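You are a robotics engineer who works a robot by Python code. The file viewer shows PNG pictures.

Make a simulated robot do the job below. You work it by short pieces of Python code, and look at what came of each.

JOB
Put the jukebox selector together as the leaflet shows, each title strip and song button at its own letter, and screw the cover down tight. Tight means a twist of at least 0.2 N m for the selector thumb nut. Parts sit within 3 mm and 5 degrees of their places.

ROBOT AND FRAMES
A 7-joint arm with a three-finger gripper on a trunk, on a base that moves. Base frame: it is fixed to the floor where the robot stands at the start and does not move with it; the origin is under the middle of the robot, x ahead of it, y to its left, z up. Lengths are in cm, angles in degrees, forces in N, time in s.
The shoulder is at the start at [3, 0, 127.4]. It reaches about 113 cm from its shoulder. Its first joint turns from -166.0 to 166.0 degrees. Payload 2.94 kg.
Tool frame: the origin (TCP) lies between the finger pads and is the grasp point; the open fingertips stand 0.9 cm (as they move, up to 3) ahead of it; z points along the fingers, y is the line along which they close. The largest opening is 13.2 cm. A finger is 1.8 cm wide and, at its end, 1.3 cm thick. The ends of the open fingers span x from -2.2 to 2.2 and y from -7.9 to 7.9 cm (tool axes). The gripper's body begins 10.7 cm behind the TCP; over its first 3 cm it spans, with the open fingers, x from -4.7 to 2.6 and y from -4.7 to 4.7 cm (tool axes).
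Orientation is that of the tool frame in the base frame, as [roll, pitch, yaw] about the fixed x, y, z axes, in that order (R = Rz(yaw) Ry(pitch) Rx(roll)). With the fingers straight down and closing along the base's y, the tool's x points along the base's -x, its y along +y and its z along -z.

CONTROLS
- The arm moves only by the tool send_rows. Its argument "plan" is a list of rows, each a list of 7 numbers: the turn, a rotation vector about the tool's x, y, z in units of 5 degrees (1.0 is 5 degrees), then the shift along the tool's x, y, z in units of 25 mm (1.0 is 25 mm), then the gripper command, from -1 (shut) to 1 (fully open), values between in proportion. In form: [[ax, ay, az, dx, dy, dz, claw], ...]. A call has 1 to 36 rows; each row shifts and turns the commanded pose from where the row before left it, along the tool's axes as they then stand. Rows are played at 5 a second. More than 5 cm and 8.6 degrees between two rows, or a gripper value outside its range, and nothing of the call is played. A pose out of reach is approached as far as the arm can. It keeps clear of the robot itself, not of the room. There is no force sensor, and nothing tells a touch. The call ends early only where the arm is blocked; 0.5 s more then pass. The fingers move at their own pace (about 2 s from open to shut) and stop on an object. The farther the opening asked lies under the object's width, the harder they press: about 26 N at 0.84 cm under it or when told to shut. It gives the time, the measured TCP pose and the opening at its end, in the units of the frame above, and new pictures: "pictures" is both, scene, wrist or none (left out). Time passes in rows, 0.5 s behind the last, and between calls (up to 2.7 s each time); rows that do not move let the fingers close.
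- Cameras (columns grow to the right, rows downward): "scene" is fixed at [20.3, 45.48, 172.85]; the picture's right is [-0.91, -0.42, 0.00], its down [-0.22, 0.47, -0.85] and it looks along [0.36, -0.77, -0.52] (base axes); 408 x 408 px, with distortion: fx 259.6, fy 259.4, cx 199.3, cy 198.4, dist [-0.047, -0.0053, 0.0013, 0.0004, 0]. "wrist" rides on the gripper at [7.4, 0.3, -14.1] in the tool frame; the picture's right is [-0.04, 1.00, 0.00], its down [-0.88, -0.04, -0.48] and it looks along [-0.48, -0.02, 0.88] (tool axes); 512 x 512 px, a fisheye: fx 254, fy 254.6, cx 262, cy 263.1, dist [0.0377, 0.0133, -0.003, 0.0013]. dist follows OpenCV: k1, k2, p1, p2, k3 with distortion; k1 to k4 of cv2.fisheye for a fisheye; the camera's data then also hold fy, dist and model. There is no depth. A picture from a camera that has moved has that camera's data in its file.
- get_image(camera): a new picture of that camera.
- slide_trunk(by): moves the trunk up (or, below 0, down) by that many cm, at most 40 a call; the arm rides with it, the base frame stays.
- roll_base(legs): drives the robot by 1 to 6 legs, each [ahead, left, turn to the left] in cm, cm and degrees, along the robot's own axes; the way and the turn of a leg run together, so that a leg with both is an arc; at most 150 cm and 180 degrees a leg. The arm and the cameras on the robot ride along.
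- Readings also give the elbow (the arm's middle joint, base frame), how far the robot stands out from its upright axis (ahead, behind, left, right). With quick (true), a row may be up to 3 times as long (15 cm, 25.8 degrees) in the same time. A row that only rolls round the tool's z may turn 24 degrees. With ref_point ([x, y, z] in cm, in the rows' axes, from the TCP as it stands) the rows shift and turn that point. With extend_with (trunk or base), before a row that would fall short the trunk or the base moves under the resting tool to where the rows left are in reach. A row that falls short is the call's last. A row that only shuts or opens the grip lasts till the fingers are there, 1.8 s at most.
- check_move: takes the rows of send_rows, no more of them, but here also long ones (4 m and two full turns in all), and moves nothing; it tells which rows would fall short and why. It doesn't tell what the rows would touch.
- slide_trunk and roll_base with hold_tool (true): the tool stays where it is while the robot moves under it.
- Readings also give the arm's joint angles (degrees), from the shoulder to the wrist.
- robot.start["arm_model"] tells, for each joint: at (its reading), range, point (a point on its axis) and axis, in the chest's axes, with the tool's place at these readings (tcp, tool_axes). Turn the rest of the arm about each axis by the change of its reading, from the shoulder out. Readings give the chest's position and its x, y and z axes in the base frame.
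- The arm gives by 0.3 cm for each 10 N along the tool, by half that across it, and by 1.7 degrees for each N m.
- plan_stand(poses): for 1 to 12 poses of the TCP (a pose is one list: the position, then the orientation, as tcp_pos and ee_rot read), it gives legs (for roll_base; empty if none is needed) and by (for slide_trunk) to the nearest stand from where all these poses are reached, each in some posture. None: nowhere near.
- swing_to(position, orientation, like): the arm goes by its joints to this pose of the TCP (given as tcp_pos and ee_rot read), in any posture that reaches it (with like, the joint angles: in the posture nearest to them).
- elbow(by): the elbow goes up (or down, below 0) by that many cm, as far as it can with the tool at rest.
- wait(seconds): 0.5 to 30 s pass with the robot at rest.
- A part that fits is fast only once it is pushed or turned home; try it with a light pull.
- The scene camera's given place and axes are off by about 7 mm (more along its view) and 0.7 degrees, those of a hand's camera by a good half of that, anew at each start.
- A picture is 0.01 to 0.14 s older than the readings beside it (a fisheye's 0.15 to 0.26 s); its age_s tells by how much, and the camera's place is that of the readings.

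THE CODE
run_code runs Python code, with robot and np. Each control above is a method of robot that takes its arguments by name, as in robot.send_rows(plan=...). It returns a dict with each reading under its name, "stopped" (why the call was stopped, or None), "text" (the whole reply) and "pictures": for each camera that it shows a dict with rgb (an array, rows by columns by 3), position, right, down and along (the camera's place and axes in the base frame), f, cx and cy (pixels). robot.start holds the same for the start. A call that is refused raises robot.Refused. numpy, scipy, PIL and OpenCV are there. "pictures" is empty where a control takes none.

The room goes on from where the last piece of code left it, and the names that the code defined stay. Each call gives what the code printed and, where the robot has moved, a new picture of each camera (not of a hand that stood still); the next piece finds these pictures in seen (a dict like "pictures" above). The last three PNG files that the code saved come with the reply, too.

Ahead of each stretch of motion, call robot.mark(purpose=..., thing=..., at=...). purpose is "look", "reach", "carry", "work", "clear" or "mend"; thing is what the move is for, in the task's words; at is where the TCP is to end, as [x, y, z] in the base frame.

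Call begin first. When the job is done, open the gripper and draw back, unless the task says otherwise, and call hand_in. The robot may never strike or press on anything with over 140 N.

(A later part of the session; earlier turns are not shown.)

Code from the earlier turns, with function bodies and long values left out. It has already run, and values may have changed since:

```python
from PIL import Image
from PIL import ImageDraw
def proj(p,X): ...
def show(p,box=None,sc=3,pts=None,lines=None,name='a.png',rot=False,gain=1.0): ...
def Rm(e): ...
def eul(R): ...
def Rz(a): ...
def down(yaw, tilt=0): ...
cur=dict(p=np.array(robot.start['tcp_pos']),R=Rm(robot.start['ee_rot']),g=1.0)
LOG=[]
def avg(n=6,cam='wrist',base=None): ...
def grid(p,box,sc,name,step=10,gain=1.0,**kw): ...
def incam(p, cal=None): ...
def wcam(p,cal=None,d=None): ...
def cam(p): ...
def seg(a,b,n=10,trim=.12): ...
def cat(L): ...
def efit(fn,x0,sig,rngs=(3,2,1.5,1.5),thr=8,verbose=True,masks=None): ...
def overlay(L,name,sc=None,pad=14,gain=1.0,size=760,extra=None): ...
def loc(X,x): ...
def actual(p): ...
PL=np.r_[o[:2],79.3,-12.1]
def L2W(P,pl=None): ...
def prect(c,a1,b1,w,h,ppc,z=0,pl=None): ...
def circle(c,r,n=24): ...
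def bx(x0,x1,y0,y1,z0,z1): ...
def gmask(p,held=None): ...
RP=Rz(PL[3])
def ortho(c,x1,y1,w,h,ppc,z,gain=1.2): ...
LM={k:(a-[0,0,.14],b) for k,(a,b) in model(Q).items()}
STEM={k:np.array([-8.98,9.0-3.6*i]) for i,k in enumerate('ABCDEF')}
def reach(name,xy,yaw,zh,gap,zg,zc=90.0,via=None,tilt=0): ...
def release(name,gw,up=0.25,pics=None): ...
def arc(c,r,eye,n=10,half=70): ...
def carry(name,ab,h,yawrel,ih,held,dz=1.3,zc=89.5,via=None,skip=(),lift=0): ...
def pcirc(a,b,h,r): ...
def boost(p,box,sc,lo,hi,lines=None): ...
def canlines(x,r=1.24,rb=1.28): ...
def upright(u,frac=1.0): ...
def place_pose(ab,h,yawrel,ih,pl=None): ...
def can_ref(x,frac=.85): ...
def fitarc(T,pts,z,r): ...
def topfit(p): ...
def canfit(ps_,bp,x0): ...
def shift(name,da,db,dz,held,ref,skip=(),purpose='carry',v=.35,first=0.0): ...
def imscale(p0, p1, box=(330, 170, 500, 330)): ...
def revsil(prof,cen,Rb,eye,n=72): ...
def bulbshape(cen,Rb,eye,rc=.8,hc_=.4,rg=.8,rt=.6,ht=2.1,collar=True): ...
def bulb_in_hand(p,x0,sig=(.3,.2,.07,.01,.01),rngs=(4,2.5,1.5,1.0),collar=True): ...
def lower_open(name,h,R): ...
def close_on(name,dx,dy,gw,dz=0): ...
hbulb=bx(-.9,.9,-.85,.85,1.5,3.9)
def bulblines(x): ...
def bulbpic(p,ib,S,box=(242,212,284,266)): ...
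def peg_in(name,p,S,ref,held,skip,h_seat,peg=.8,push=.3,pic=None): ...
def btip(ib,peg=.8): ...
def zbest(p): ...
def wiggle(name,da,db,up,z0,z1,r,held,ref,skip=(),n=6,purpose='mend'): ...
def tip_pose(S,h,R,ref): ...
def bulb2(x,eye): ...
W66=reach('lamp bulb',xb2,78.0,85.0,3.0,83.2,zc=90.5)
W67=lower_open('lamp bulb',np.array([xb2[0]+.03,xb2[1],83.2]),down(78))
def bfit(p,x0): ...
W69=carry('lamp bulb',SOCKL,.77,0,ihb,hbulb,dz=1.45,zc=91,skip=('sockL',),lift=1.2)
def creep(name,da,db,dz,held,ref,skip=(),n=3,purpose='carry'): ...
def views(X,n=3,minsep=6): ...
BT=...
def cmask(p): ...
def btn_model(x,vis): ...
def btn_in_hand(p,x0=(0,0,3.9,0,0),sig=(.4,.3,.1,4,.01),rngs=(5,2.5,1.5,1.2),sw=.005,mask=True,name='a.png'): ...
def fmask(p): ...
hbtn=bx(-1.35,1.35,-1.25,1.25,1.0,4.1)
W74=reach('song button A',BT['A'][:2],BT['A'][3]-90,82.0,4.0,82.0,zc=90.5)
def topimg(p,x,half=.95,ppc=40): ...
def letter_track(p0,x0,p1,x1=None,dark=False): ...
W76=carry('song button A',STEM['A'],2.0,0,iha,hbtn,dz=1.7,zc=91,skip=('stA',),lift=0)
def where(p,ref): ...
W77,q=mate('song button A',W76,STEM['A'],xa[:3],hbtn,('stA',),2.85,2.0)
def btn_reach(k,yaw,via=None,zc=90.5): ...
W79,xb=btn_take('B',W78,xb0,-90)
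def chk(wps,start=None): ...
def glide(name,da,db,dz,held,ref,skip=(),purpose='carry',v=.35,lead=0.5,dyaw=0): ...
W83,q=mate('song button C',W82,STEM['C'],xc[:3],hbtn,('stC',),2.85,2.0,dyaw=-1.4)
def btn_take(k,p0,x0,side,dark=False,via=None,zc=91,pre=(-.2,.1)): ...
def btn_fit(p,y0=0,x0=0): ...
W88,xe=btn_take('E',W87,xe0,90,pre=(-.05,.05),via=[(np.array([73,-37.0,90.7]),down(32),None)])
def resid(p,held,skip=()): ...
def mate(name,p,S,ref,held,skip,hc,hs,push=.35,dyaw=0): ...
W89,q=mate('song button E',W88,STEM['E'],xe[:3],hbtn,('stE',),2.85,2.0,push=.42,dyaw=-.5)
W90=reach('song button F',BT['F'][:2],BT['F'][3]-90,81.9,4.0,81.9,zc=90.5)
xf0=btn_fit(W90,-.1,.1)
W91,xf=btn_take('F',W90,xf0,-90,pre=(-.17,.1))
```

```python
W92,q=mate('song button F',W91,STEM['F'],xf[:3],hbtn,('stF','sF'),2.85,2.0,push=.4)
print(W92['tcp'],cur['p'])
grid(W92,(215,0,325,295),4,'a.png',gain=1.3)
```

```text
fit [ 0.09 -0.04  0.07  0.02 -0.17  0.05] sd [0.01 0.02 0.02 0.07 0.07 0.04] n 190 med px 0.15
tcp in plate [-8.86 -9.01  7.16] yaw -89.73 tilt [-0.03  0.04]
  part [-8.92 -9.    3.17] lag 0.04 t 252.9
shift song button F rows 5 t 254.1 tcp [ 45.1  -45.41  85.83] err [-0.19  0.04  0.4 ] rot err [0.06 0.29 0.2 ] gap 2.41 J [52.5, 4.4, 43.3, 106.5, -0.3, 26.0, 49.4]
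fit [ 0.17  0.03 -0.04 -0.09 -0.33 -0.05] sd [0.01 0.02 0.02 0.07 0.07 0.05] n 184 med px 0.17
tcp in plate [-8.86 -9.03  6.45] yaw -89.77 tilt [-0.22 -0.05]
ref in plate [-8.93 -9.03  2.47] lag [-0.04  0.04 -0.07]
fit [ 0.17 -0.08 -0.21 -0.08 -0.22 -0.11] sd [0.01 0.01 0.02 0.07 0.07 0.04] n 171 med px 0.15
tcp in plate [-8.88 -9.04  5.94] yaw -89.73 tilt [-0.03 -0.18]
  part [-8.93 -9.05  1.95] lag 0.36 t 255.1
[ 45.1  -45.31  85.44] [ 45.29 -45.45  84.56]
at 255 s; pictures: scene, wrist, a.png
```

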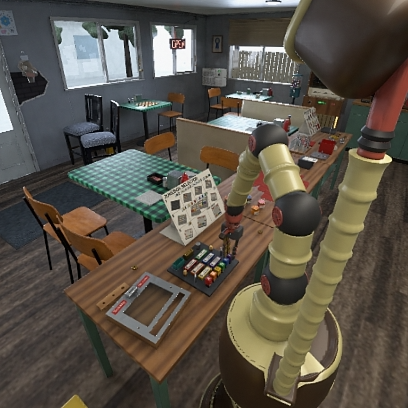

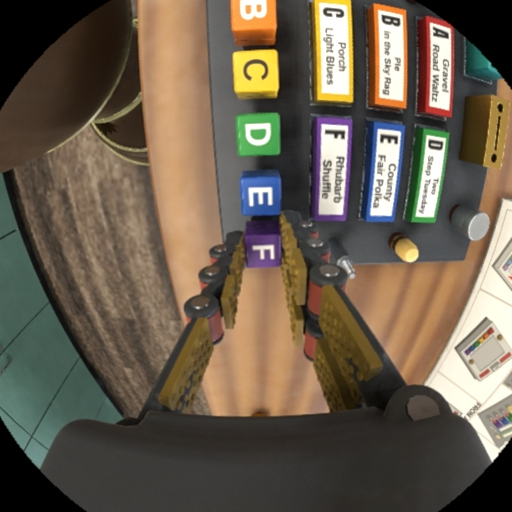

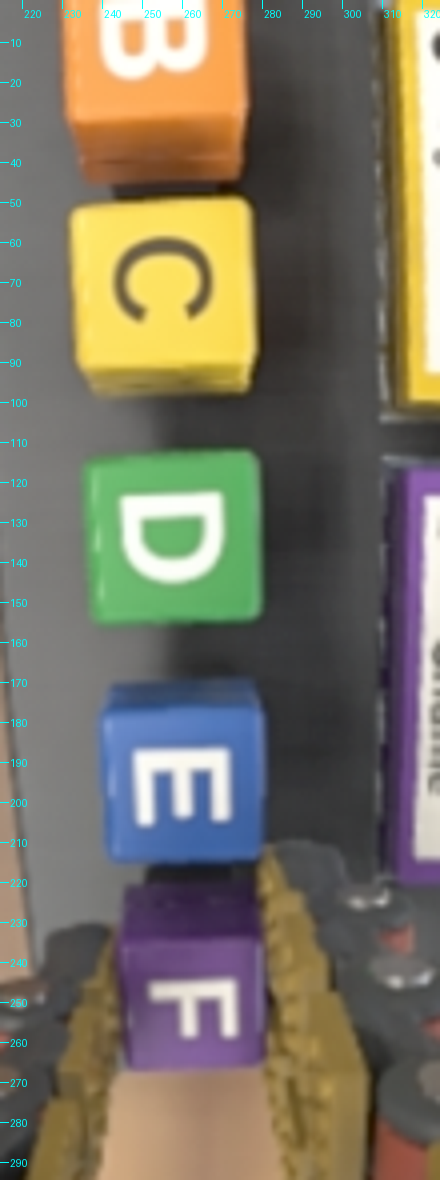

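```python
for i,l in enumerate(LOG):
    if i>=64: print(i,l['tag'],np.round(l['tcp'],1),end=' | ')
o=Image.new('RGB',(1800,1200))
for j,p in enumerate([W66,W67,LOG[46],W76,W79,LOG[26]]):
    o.paste(ortho(cam(p),84,10,34,34,17.5,82.1),((j%3)*600,(j//3)*600))
o.save('a.png')
s=avg(8,'scene'); grid(s,(95,255,205,350),12,'b.png',gain=1.3)
```

```text
64 shift lamp bulb [ 56.6 -49.3  84.8] | 65 wiggle lamp bulb [ 56.6 -49.4  84.6] | 66 shift lamp bulb [ 56.5 -49.   85.2] | 67 upright bulb [ 56.2 -49.2  85.2] | 68 shift lamp bulb [ 56.1 -49.2  84.4] | 69 shift lamp bulb [ 56.2 -49.2  84.2] | 70 over lamp bulb [85.  -1.1 84.9] | 71 around lamp bulb [84.9 -1.4 83.1] | 72 grip lamp bulb [85.  -0.9 83.2] | 73 low lamp bulb [ 60.9 -29.1  85.6] | 74 shift lamp bulb [ 60.8 -28.6  84.9] | 75 creep lamp bulb [ 60.9 -28.7  84.8] | 76 shift lamp bulb [ 60.9 -28.9  84.3] | 77 shift lamp bulb [ 60.9 -28.8  84.1] | 78 over song button A [ 77.5 -32.5  82.1] | 79 grip song button A [ 77.3 -32.7  82. ] | 80 low song button A [ 48.9 -28.   87.2] | 81 glide song button A [ 48.8 -27.6  86.2] | 82 shift song button A [ 48.8 -27.6  85.8] | 83 glide song button A [ 48.8 -27.7  85.4] | 84 over song button B [ 59.  -61.4  82. ] | 85 grip song button B [ 58.9 -61.1  82.1] | 86 low song button B [ 48.2 -31.2  87. ] | 87 glide song button B [ 48.  -31.   86.5] | 88 shift song button B [ 48.  -31.1  85.7] | 89 glide song button B [ 48.1 -31.1  85.3] | 90 over song button C [100.4  -5.2  82. ] | 91 grip song button C [100.3  -4.8  81.8] | 92 low song button C [ 47.5 -34.8  86.9] | 93 glide song button C [ 47.3 -34.7  86.5] | 94 shift song button C [ 47.2 -34.8  85.7] | 95 glide song button C [ 47.2 -34.7  85.2] | 96 over song button D [ 90.8 -23.6  81.8] | 97 grip song button D [ 90.7 -23.5  81.8] | 98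 low song button D [ 46.3 -38.2  86.8] | 99 glide song button D [ 46.4 -38.6  86.2] | 100 shift song button D [ 46.4 -38.2  85.6] | 101 glide song button D [ 46.5 -38.4  85.1] | 102 over song button E [ 90.  -41.   81.9] | 103 grip song button E [ 90.  -40.5  82. ] | 104 low song button E [ 45.9 -41.6  86.7] | 105 glide song button E [ 45.7 -41.8  86.2] | 106 shift song button E [ 45.8 -41.9  85.6] | 107 glide song button E [ 45.7 -41.8  85.3] | 108 over song button F [ 37.1 -81.8  82.2] | 109 grip song button F [ 37.1 -81.7  82.2] | 110 low song button F [ 44.6 -45.2  87.2] | 111 glide song button F [ 45.2 -45.4  86.6] | 112 shift song button F [ 45.1 -45.4  85.8] | 113 glide song button F [ 45.1 -45.3  85.4] |
at 255 s; pictures: a.png, b.png
```

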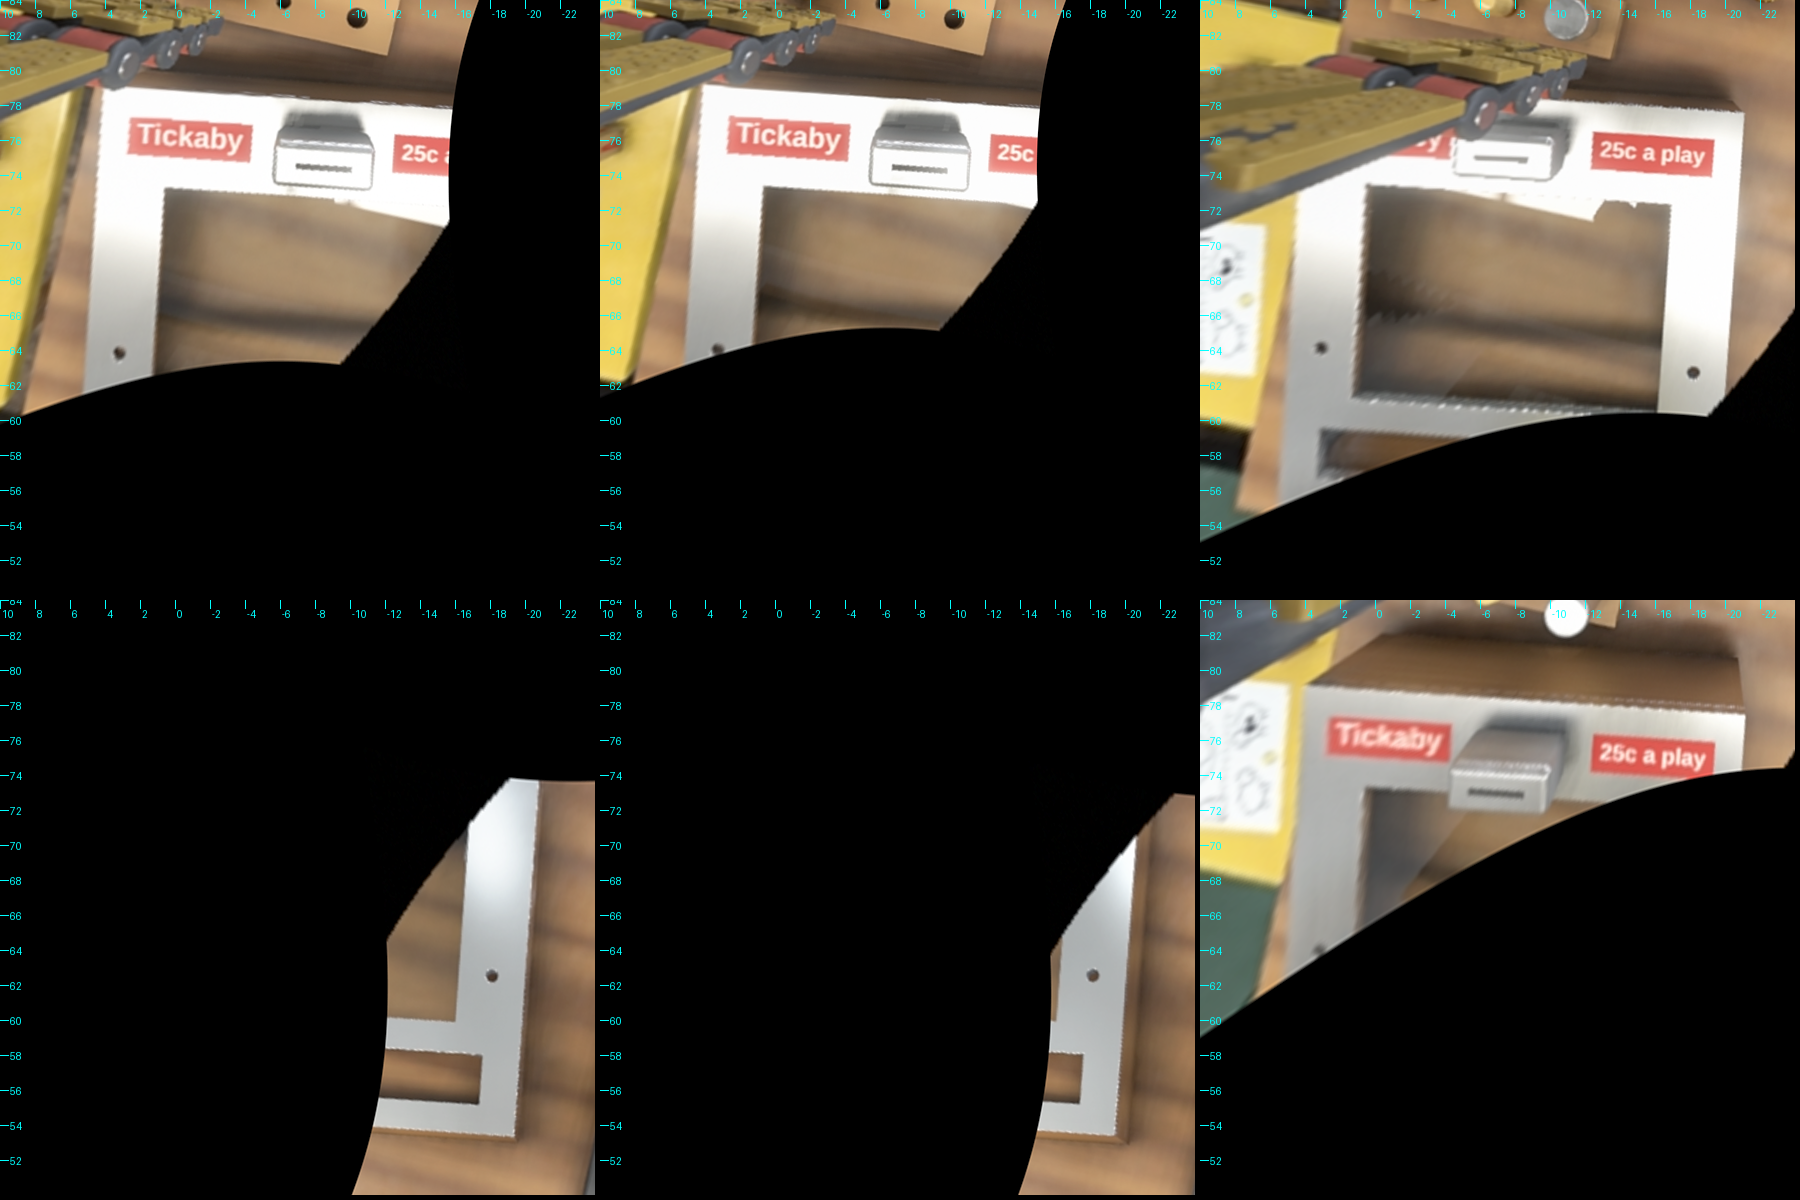

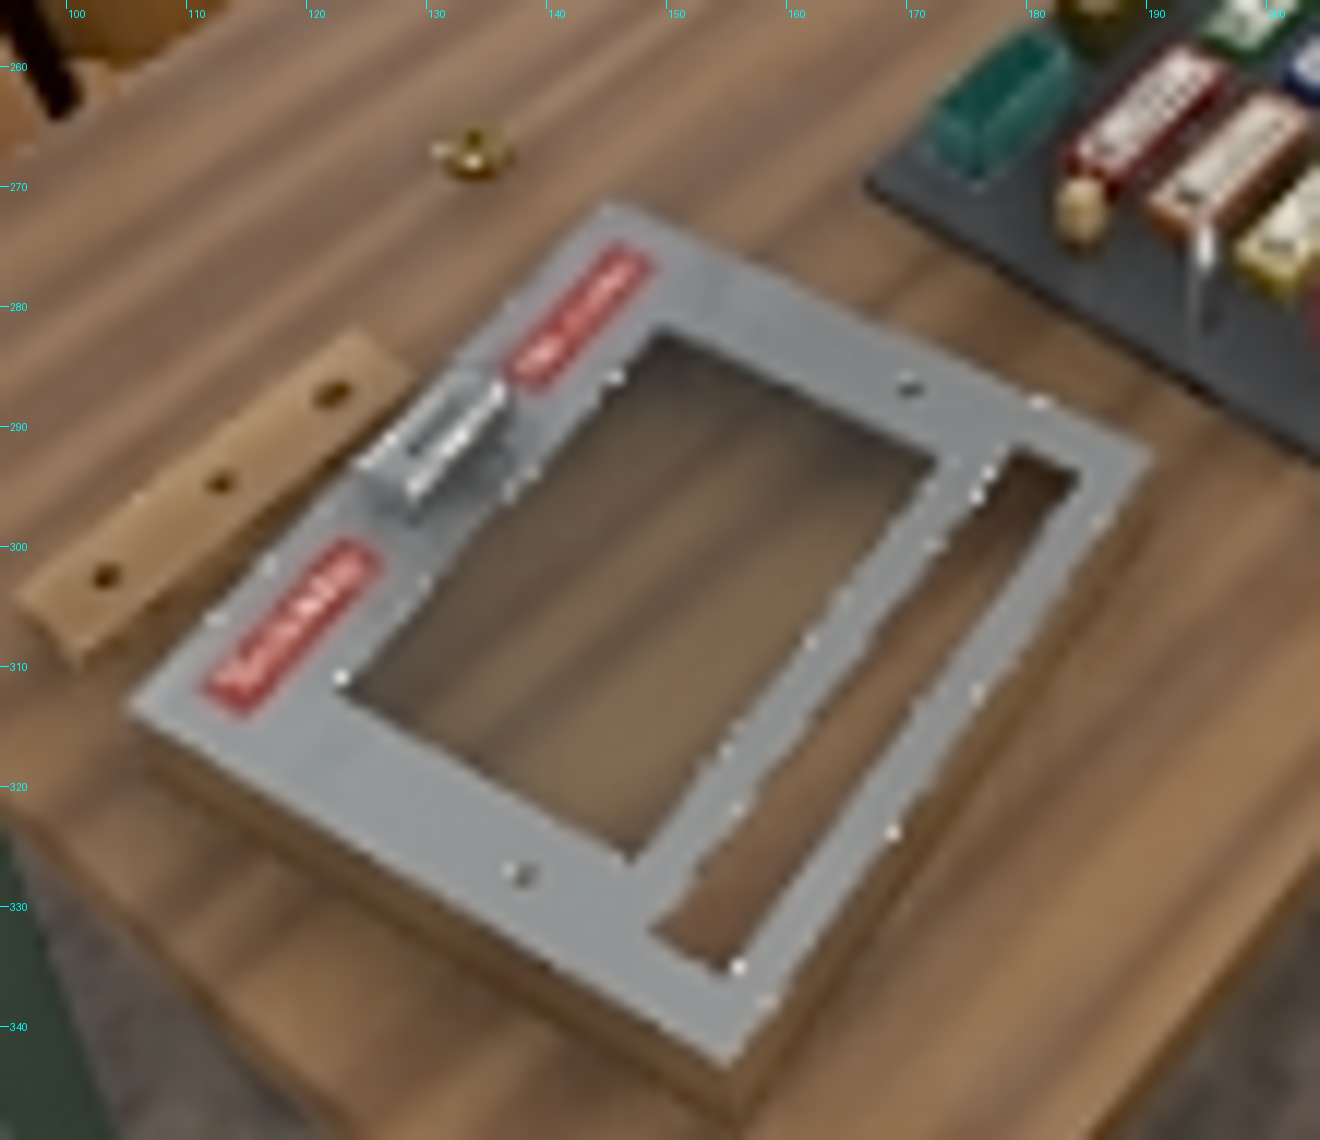

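```python
def rectE(a0,a1,b0,b1,z,n=10,trim=.08):
    c=np.array([[a1,b1,z],[a0,b1,z],[a0,b0,z],[a1,b0,z]]); return cat([seg(c[i],c[(i+1)%4],n,trim) for i in range(4)])
# geometry: half width, a near, a far, window a0,a1,half b, slot a0,a1,half b, label a0,a1,b0,b1, hole r
G0=np.array([12.65,-12.2,12.2,-5.6,6.9,8.7,-10.45,-7.5,10.45,8.5,10.5,3.9,10.9,.38])
def coverE(G,parts=None):
    E={'out':rectE(G[1],G[2],-G[0],G[0],0,22,.04),'win':rectE(G[3],G[4],-G[5],G[5],0,14),'slot':rectE(G[6],G[7],-G[8],G[8],0,12),
       'labL':rectE(G[9],G[10],G[11],G[12],0,7),'labR':rectE(G[9],G[10],-G[12],-G[11],0,7),'hL':circle([-2.97,10.72,0],G[13],10),'hR':circle([-2.97,-10.72,0],G[13],10)}
    return E if parts is None else cat([E[k] for k in parts])
CV0=np.array([66.3,-7.75,82.15,-3.8])
VS=[W66,W67,LOG[46],LOG[47],LOG[56],W76,W77,W79,LOG[26],W74,W69]
o=Image.new('RGB',(1800,1200))
P,Tn=coverE(G0,list(coverE(G0)))
for j,p in enumerate([W66,LOG[46],LOG[56],W76,W74,W69]):
    c=cam(p); im=Image.fromarray(prect(c,15,15,30,30,20,0,CV0)); d=ImageDraw.Draw(im)
    for a,b,_ in P: d.ellipse([(15-b)*20-1.5,(15-a)*20-1.5,(15-b)*20+1.5,(15-a)*20+1.5],fill='blue')
    o.paste(im,((j%3)*600,(j//3)*600))
o.save('a.png')
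```

```text
at 255 s; pictures: a.png
```

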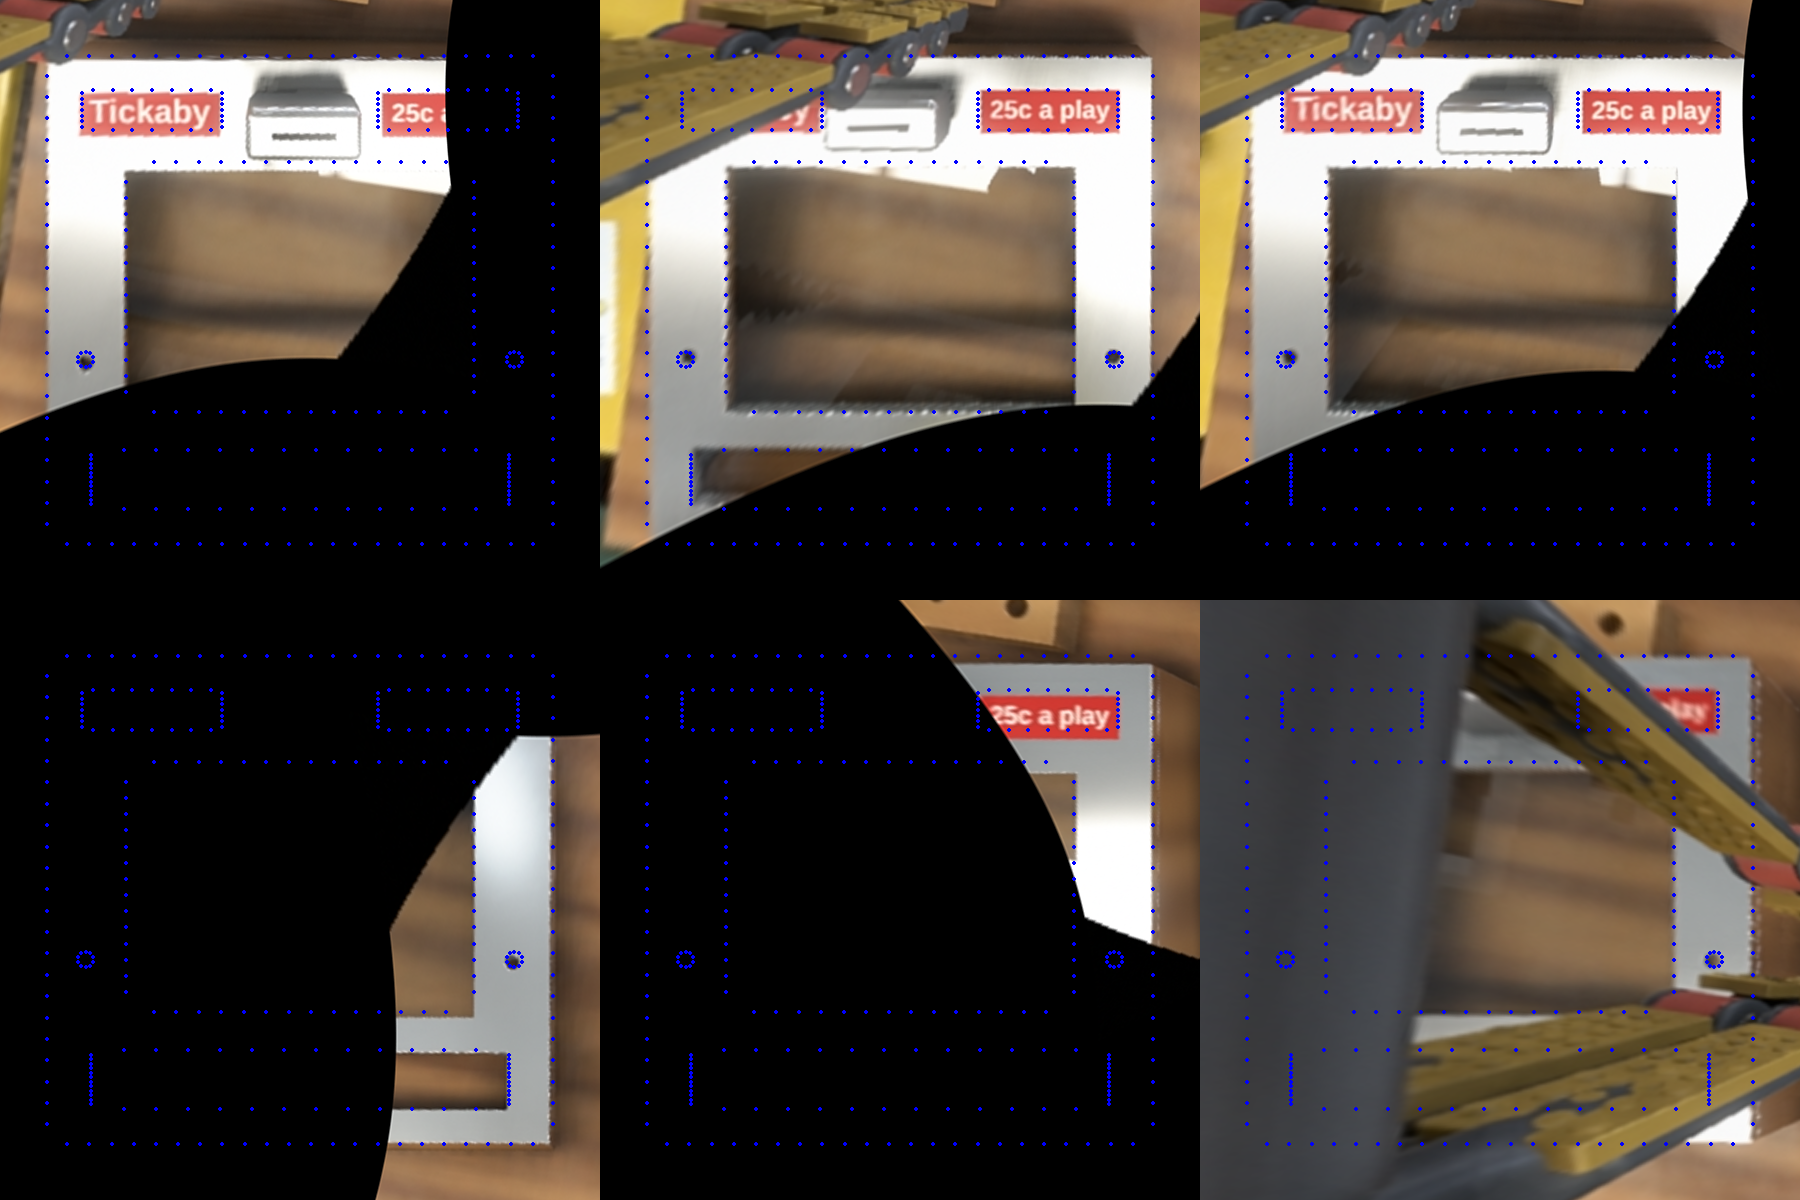

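```python
VS=[W66,LOG[46],LOG[56],LOG[47],W76,W77,W79,LOG[26],W74]
for p in VS:
    if '_m' not in p: p['_m']=gmask(p)
def vcam(p,d):
    d0=p.get('d'); d0=np.zeros(6) if d0 is None else d0
    c=wcam(p,None,d0+np.r_[d,0,0,0]); c['mask']=p['_m']; return c
G1=np.array([12.55,-12.15,12.1,-5.85,6.55,8.7,-10.45,-7.6,10.4,8.35,10.4,4.0,10.95,.4])
keys=list(coverE(G1))
def fn(x):
    P,Tn=coverE(x[4:18],keys); P=L2W(P,x[:4]); Tn=Tn@Rz(x[3]).T
    return [(vcam(p,x[18+3*i:21+3*i]),P,Tn) for i,p in enumerate(VS)]
sg=np.r_[.3,.3,.15,.7,np.full(13,.2),.05,np.concatenate([[.03]*3 if 'd' in p and p is not W74 else [.12]*3 for p in VS])]
x=efit(fn,np.r_[CV0,G1,np.zeros(3*len(VS))],sg,rngs=(3,2,1.5),thr=8)
CV=x[:4].copy(); G=x[4:18].copy(); DV=x[18:].reshape(-1,3); print(CV,G)
o=Image.new('RGB',(1800,1200))
for j,i in enumerate([0,1,2,7]):
    c=vcam(VS[i],DV[i]); o.paste(Image.fromarray(prect(c,12.5,4.5,9,7,50,2.0,CV)),(j*450,0)); o.paste(Image.fromarray(prect(c,12.5,4.5,9,7,50,0,CV)),(j*450,400)); o.paste(Image.fromarray(prect(c,12.5,4.5,9,7,50,2.5,CV)),(j*450,800))
o.save('a.png')
```

```text
fit [ 66.25  -7.63  82.05  -3.86  12.62 -12.08  12.11  -5.73   6.58   8.79 -10.39  -7.53  10.48   8.3   10.46   4.03  11.     0.34   0.05   0.16  -0.16  -0.04
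   0.1    0.03   0.     0.21   0.03   0.    -0.2    0.03   0.    -0.01   0.02   0.02  -0.03  -0.01  -0.02   0.02   0.01   0.04   0.1   -0.07   0.16  -0.06
   0.04] sd [0.02 0.01 0.02 0.02 0.01 0.01 0.01 0.02 0.01 0.01 0.02 0.02 0.01 0.01 0.01 0.01 0.01 0.01 0.02 0.02 0.02 0.02 0.01 0.02 0.02 0.01 0.02 0.02 0.01 0.02 0.02
 0.01 0.02 0.02 0.01 0.02 0.02 0.02 0.02 0.02 0.02 0.02 0.02 0.04 0.05] n 735 med px 0.14
[66.25 -7.63 82.05 -3.86] [ 12.62 -12.08  12.11  -5.73   6.58   8.79 -10.39  -7.53  10.48   8.3   10.46   4.03  11.     0.34]
at 255 s; pictures: a.png
```

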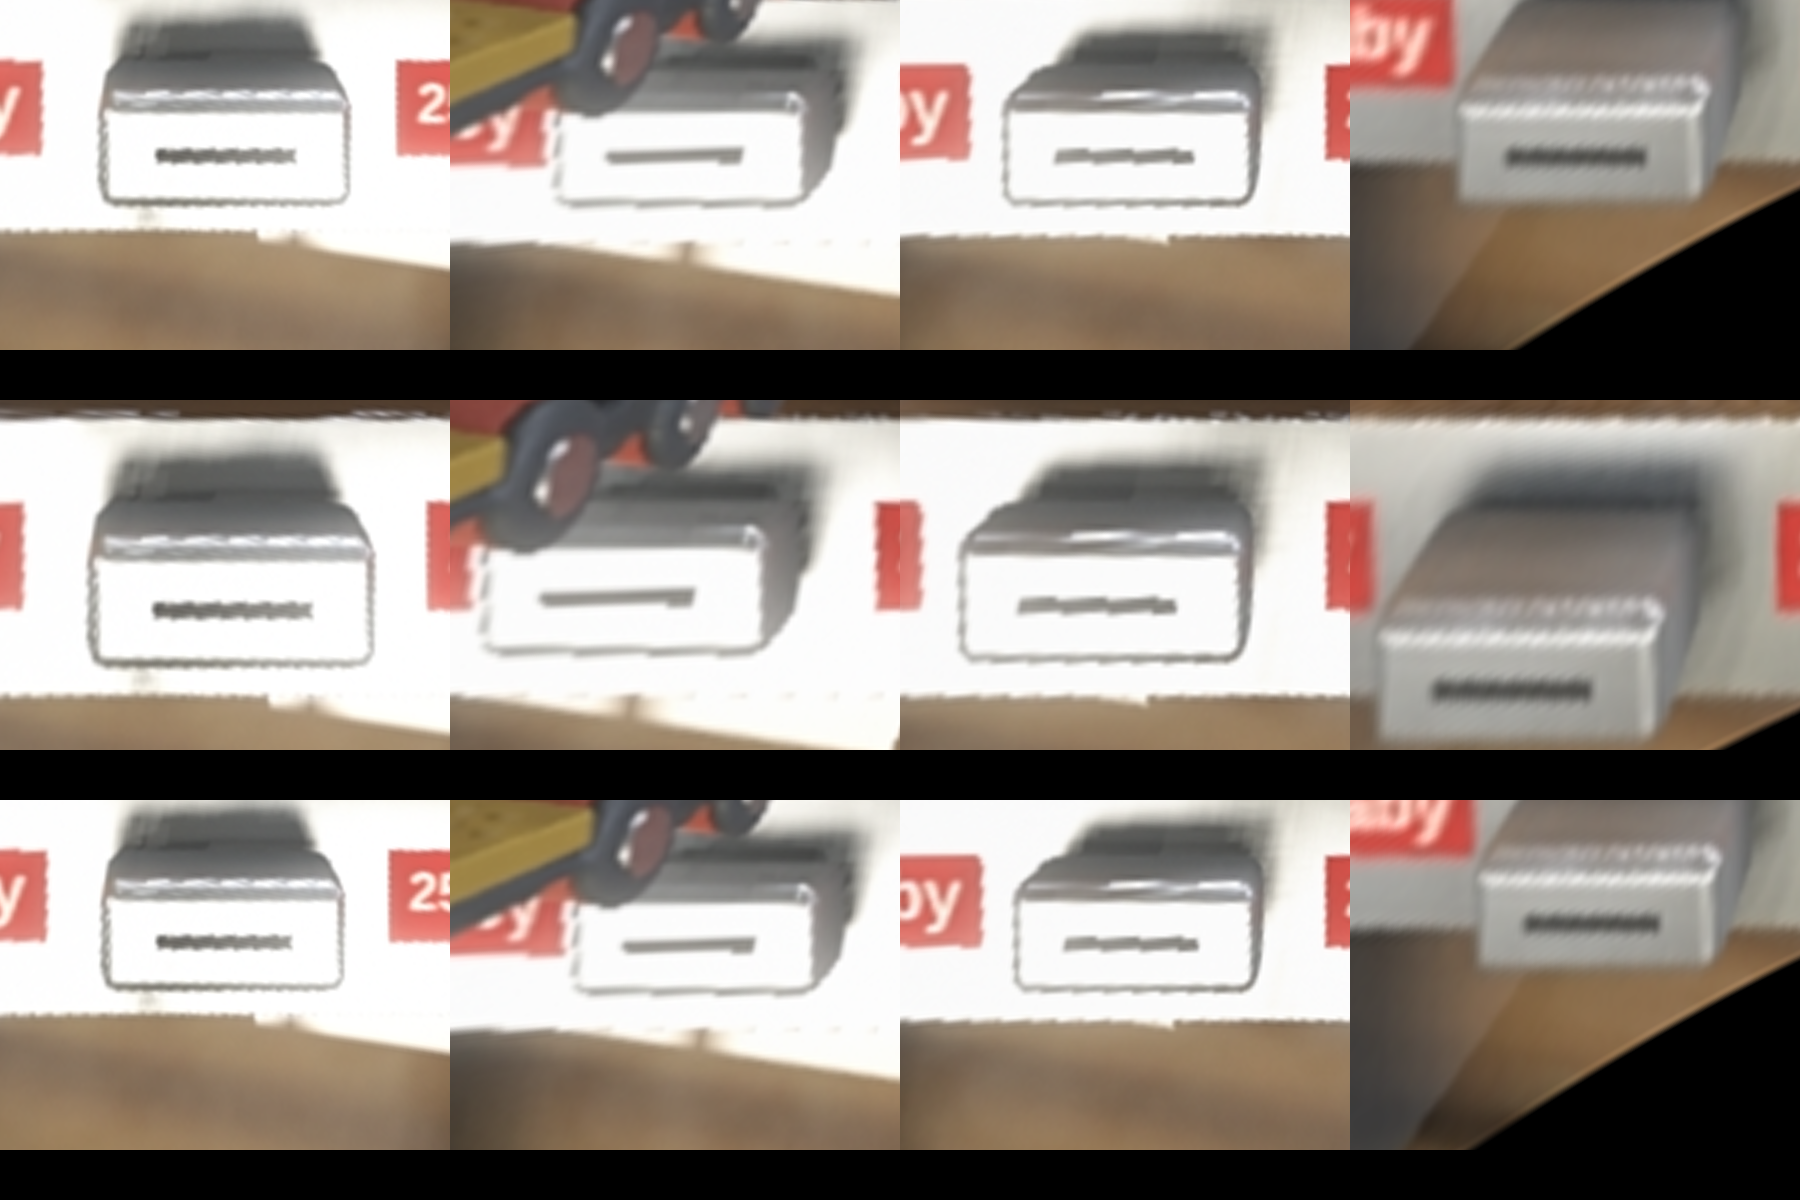

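```python
IDX=[64,69,73,77,80,83,86,89,92,95,98,101,105,107,110,113]
def cm2(p,held):
    c=cam(p); c['mask']=gmask(p,held); return c
CS={i:cm2(LOG[i],hbulb if i<78 else hbtn) for i in IDX}
LMn={}
for k in 'ABCDEF':
    P0,T0=LM['s'+k]; c0=P0.mean(0)
    def lab(x):
        R=Rz(x[3]); return ((P0-c0)*[1+x[4],1+x[5],1])@R.T+c0+x[:3],T0@R.T
    def fn(x):
        P,Tn=lab(x); return [(c,L2W(P),Tn@RP.T) for c in CS.values()]
    print(k,c0.round(2),end=' '); x=efit(fn,np.zeros(6),[.1,.1,.1,1,.02,.01],rngs=(1.5,1.2),thr=8); LMn['s'+k]=lab(x)
o=Image.new('RGB',(1800,1200))
def studlines(a,b,r=.3,ht=5.35): return [(pcirc(a,b,3.48,.57),'cyan'),(pcirc(a,b,ht,r),'red')]
for j,(i,s) in enumerate([(73,1),(80,1),(83,1),(86,1),(89,1),(92,1),(64,-1),(98,-1),(101,-1),(105,-1),(107,-1),(113,-1)]):
    c=CS[i]; uv=proj(c,L2W([[-2.97,10.72*s,4.3]]))[0].round().astype(int); box=(uv[0]-18,uv[1]-18,uv[0]+18,uv[1]+18)
    o.paste(show(c,box,8,name=None,gain=1.1),((j%6)*300,(j//6)*600)); o.paste(show(c,box,8,name=None,gain=1.1,lines=studlines(-2.97,10.72*s)),((j%6)*300,(j//6)*600+295))
o.save('a.png')
```

```text
A [4.74 4.43 1.32] fit [-0.01  0.    0.   -0.11  0.01 -0.  ] sd [0.   0.   0.01 0.09 0.   0.  ] n 468 med px 0.12
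B [0.5  4.45 1.32] fit [-0.   -0.   -0.01 -0.04 -0.01 -0.  ] sd [0.   0.   0.01 0.09 0.   0.  ] n 356 med px 0.1
C [-3.68  4.43  1.32] fit [-0.    0.    0.01  0.04 -0.01 -0.  ] sd [0.   0.   0.01 0.1  0.   0.  ] n 194 med px 0.1
D [ 4.67 -4.43  1.32] fit [ 0.   -0.01 -0.    0.06  0.   -0.  ] sd [0.   0.   0.01 0.1  0.   0.  ] n 348 med px 0.09
E [ 0.44 -4.43  1.32] fit [ 0.01 -0.01 -0.01 -0.09  0.   -0.  ] sd [0.   0.   0.01 0.11 0.   0.  ] n 256 med px 0.11
F [-3.81 -4.41  1.32] fit [ 0.08  0.01 -0.02 -0.04 -0.   -0.  ] sd [0.   0.   0.01 0.11 0.   0.  ] n 216 med px 0.13
at 255 s; pictures: a.png
```

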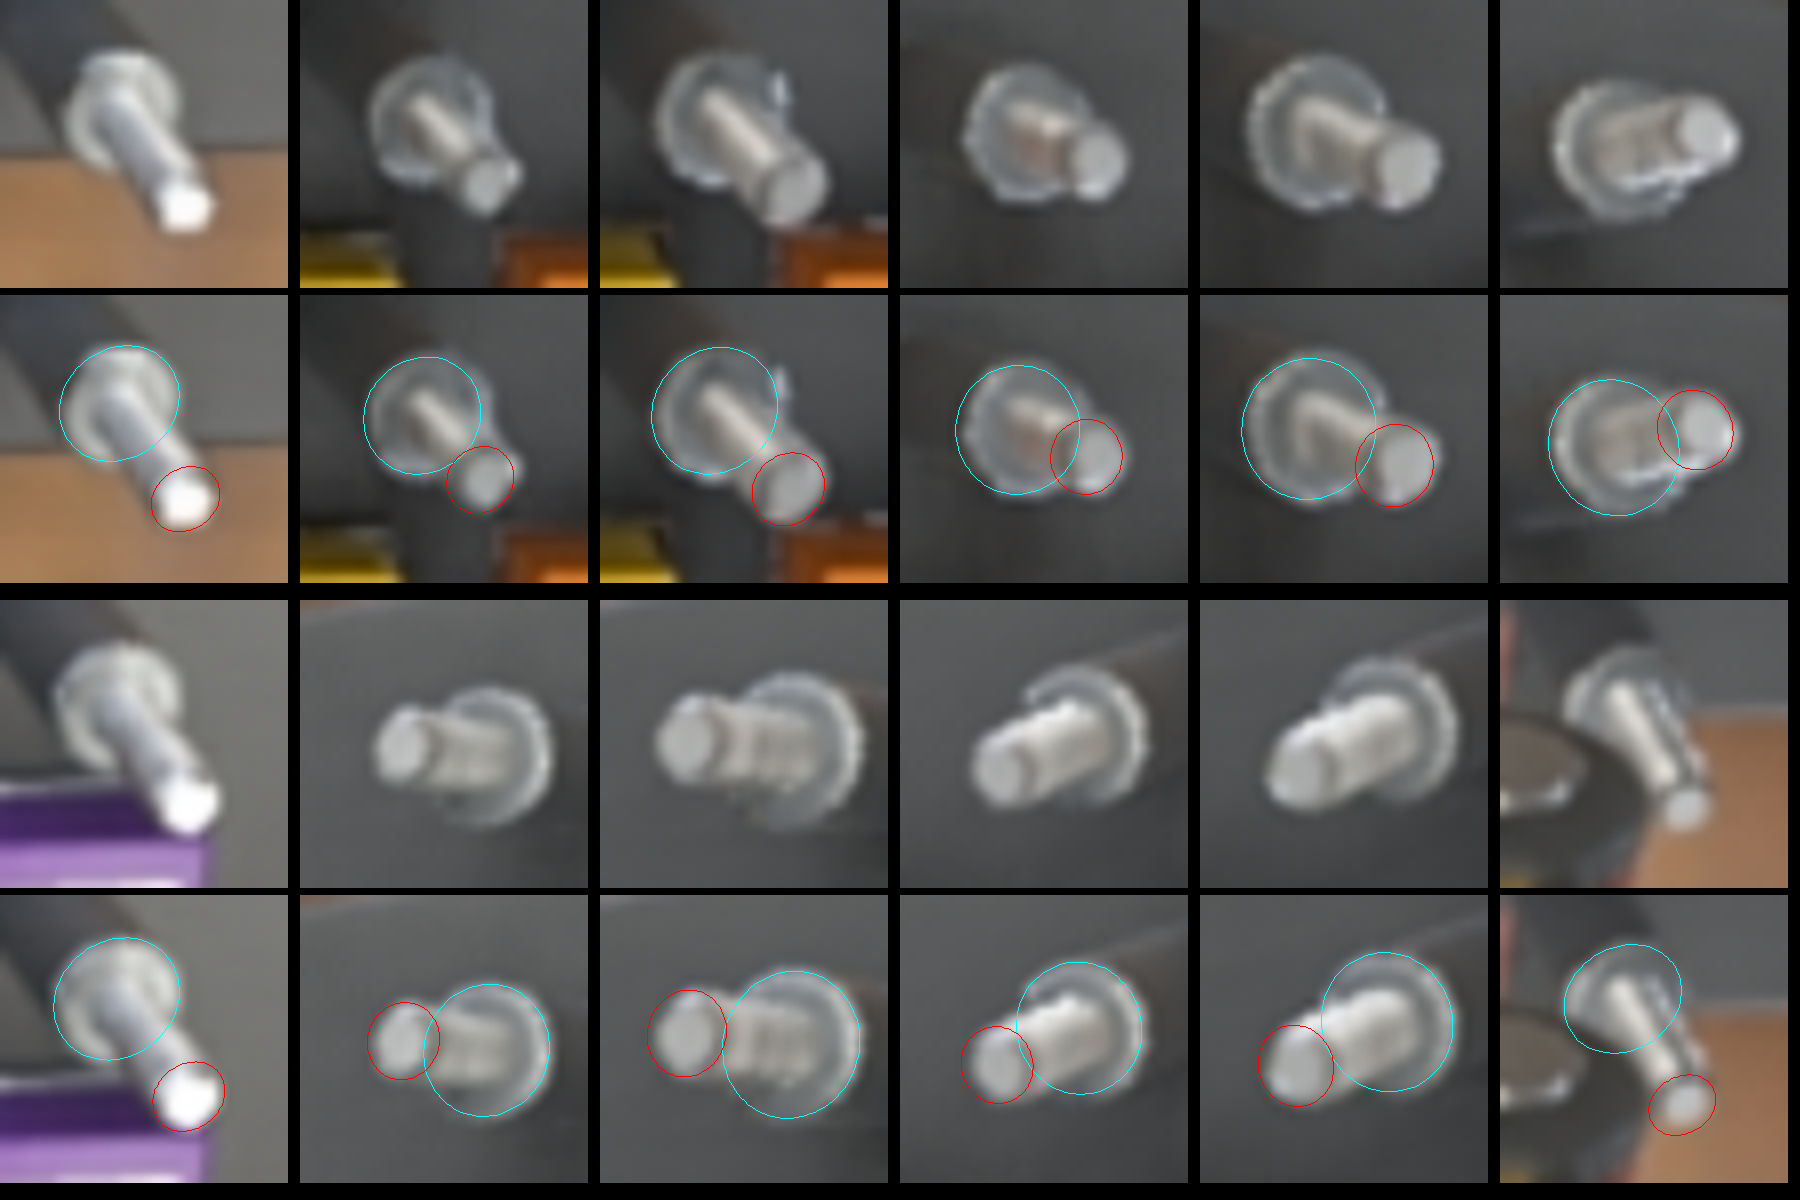

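```python
LM.update(LMn); LM.pop('stF')
STUD={}
for s,ids in ((1,[73,77,80,83,86,89,92,95]),(-1,[64,69,98,101,105,107,110])):
    def fn(x):
        out=[]
        for i in ids:
            c=CS[i]; e=loc(c['position'],PL); far=2*np.r_[x[:2],0]-e
            P,Tn=cat([arc([x[0],x[1],3.48],x[2],e,16,115),arc([x[0],x[1],x[4]],x[3],far,12,100)]); out.append((c,L2W(P),Tn@RP.T))
        return out
    x=efit(fn,[-2.96,10.7*s,.57,.29,5.3],[.1,.1,.03,.02,.1],rngs=(1.5,1.2),thr=5); STUD[s]=x
release('song button F',3.4,up=.35)
hx=L2W([9.38,0,0],CV); print(hx)
W93=reach('cover',hx[:2],CV[3]-90,85.45,4.0,85.25,zc=91.0)
grid(W93,(0,0,512,512),2.5,'a.png',step=20)
```

```text
fit [-2.91 10.74  0.59  0.3   5.26] sd [0.   0.   0.   0.   0.01] n 224 med px 0.24
fit [ -2.99 -10.7    0.59   0.28   5.24] sd [0.   0.   0.   0.01 0.02] n 176 med px 0.3
release song button F rows 2 t 256.2 tcp [ 45.25 -45.45  85.39] err [-0.04 -0.    0.48] rot err [-0.04  0.31  0.2 ] gap 3.45 J [52.5, 4.8, 43.6, 106.4, -0.2, 25.1, 49.4]
[75.61 -8.26 82.05]
over cover rows 17 t 260.6 tcp [75.31 -8.39 85.41] err [-0.35  0.09  0.26] rot err [ 0.22  0.29 -0.24] gap 4.03 J [-2.9, 19.9, 36.6, 87.9, 0.2, 35.5, 96.6]
at 261 s; pictures: scene, wrist, a.png
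```

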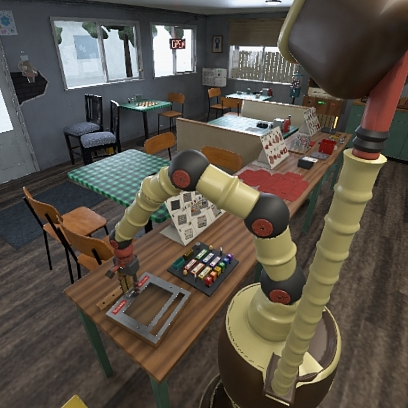

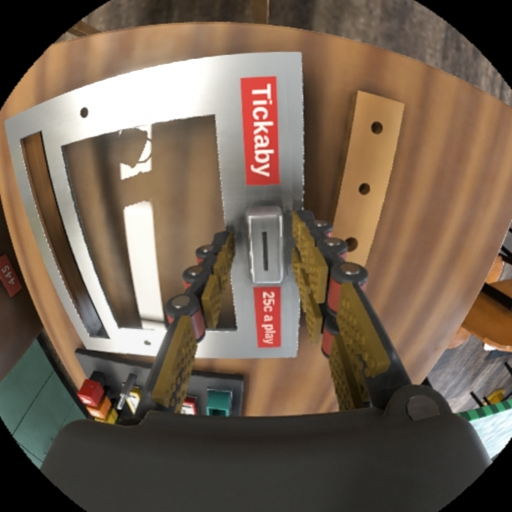

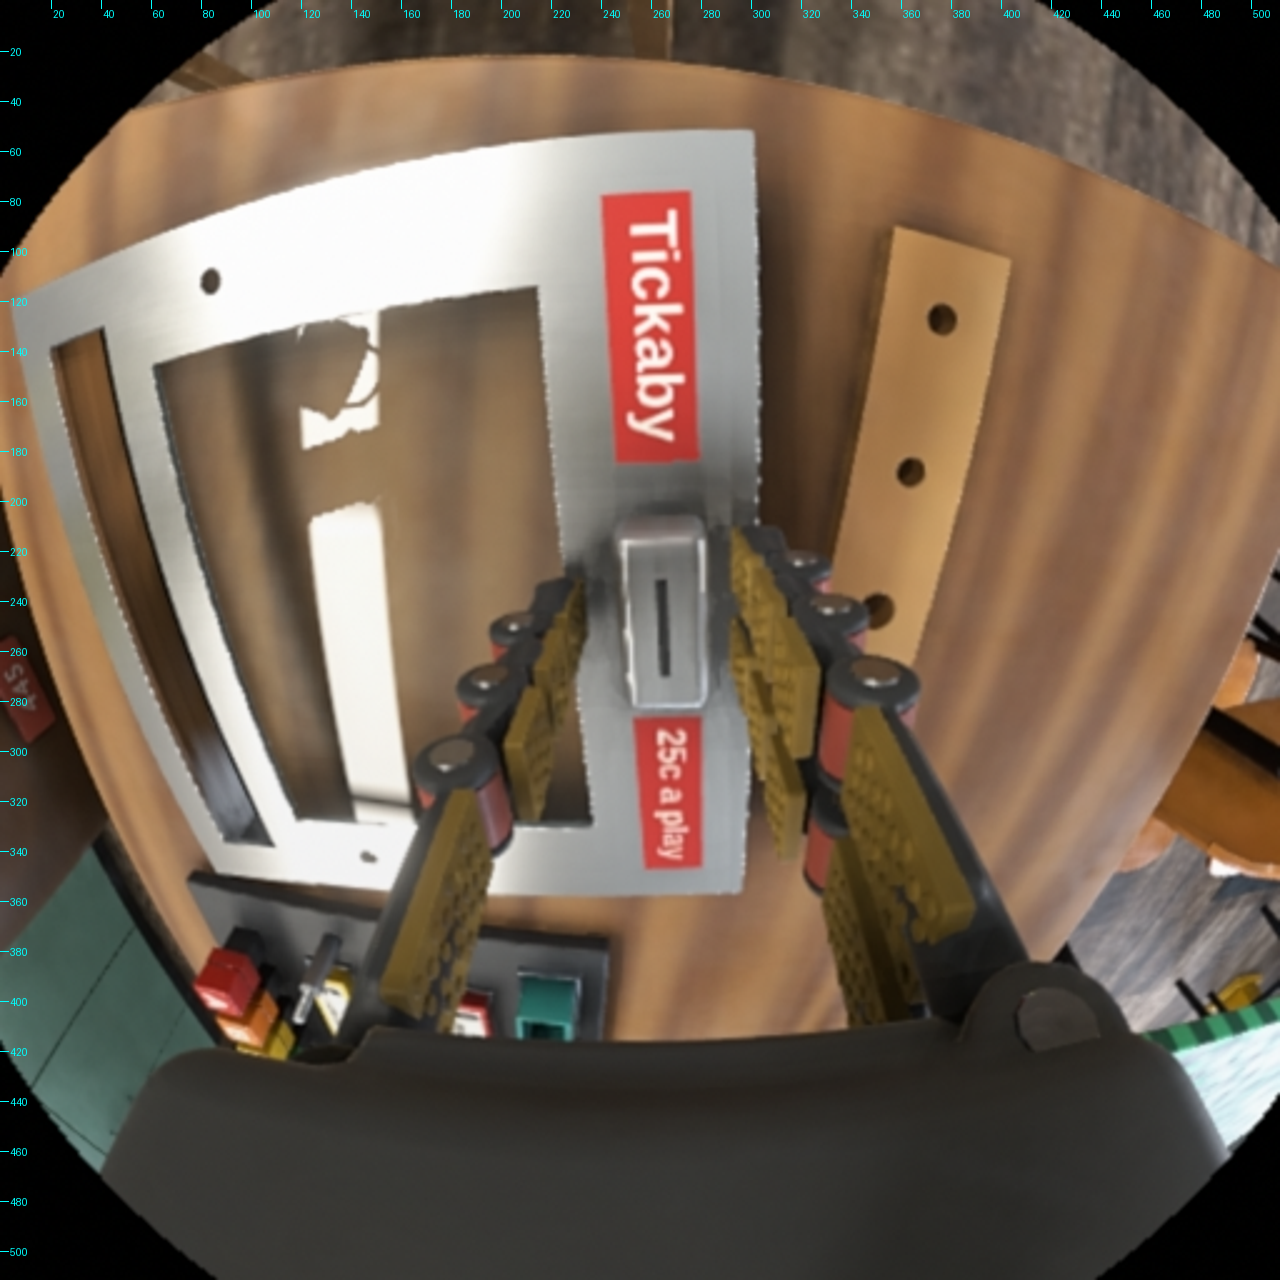

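```python
MC=np.array([[0,1,0],[1,0,0],[0,0,-1.]]); HB=np.array([9.38,0,0])
def cov2tool(x): R=Rm(x[3:6])@MC; return x[:3]-R@HB,R
def coverE2(G,Hh):
    E=coverE(G); E['hL']=circle([Hh[0],Hh[1],0],G[13],12); E['hR']=circle([Hh[2],Hh[3],0],G[13],12); return E
HH=np.array([-2.97,10.72,-2.97,-10.72])
def cover_in_hand(p,x0,sig=(.4,.4,.3,2,2,2),rngs=(4,2.5,1.5,1.2),name='a.png',free=False,parts=None):
    T=incam(p); T['mask']=gmask(p,bx(-2.6,2.6,-1.2,1.2,1.0,3.3))
    def fn(x):
        E=coverE2(*((x[6:20],x[20:24]) if free else (G,HH))); P,Tn=cat([E[k] for k in (parts or E)]); t,R=cov2tool(x); return [(T,P@R.T+t,Tn@R.T)]
    x=efit(fn,np.r_[x0[:6],G,HH] if free else x0[:6],np.r_[sig,np.full(13,.05),.05,.08,.02,.08,.02] if free else sig,rngs=rngs,thr=8)
    if name: overlay(efit.last,name,size=1300,pad=8)
    return x
xcv=cover_in_hand(W93,np.array([0,0.1,3.35,0,0,0]),name=None)
xf_=cover_in_hand(W93,xcv,sig=(.1,.1,.1,.5,.5,.5),rngs=(1.5,1.2),free=True)
t,R=actual(W93); tc,Rc_=cov2tool(xf_); print('cover in world',t+R@tc,eul(R@Rc_))
```

```text
fit [-0.05  0.09  3.27 -0.19 -0.03 -0.01] sd [0.01 0.   0.01 0.04 0.05 0.02] n 214 med px 0.19
fit [ -0.03   0.07   3.28  -0.25  -0.17  -0.02  12.6  -12.1   12.14  -5.76   6.59   8.78 -10.39  -7.57  10.47   8.32  10.49   4.01  11.     0.36  -3.    10.7
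  -2.97 -10.72] sd [0.01 0.02 0.03 0.07 0.07 0.03 0.02 0.03 0.02 0.02 0.02 0.01 0.03 0.02 0.02 0.02 0.02 0.02 0.02 0.01 0.02 0.01 0.08 0.02] n 214 med px 0.11
cover in world [66.04 -7.67 82.08] [-0.12  0.09 -4.16]
at 261 s; pictures: a.png
```

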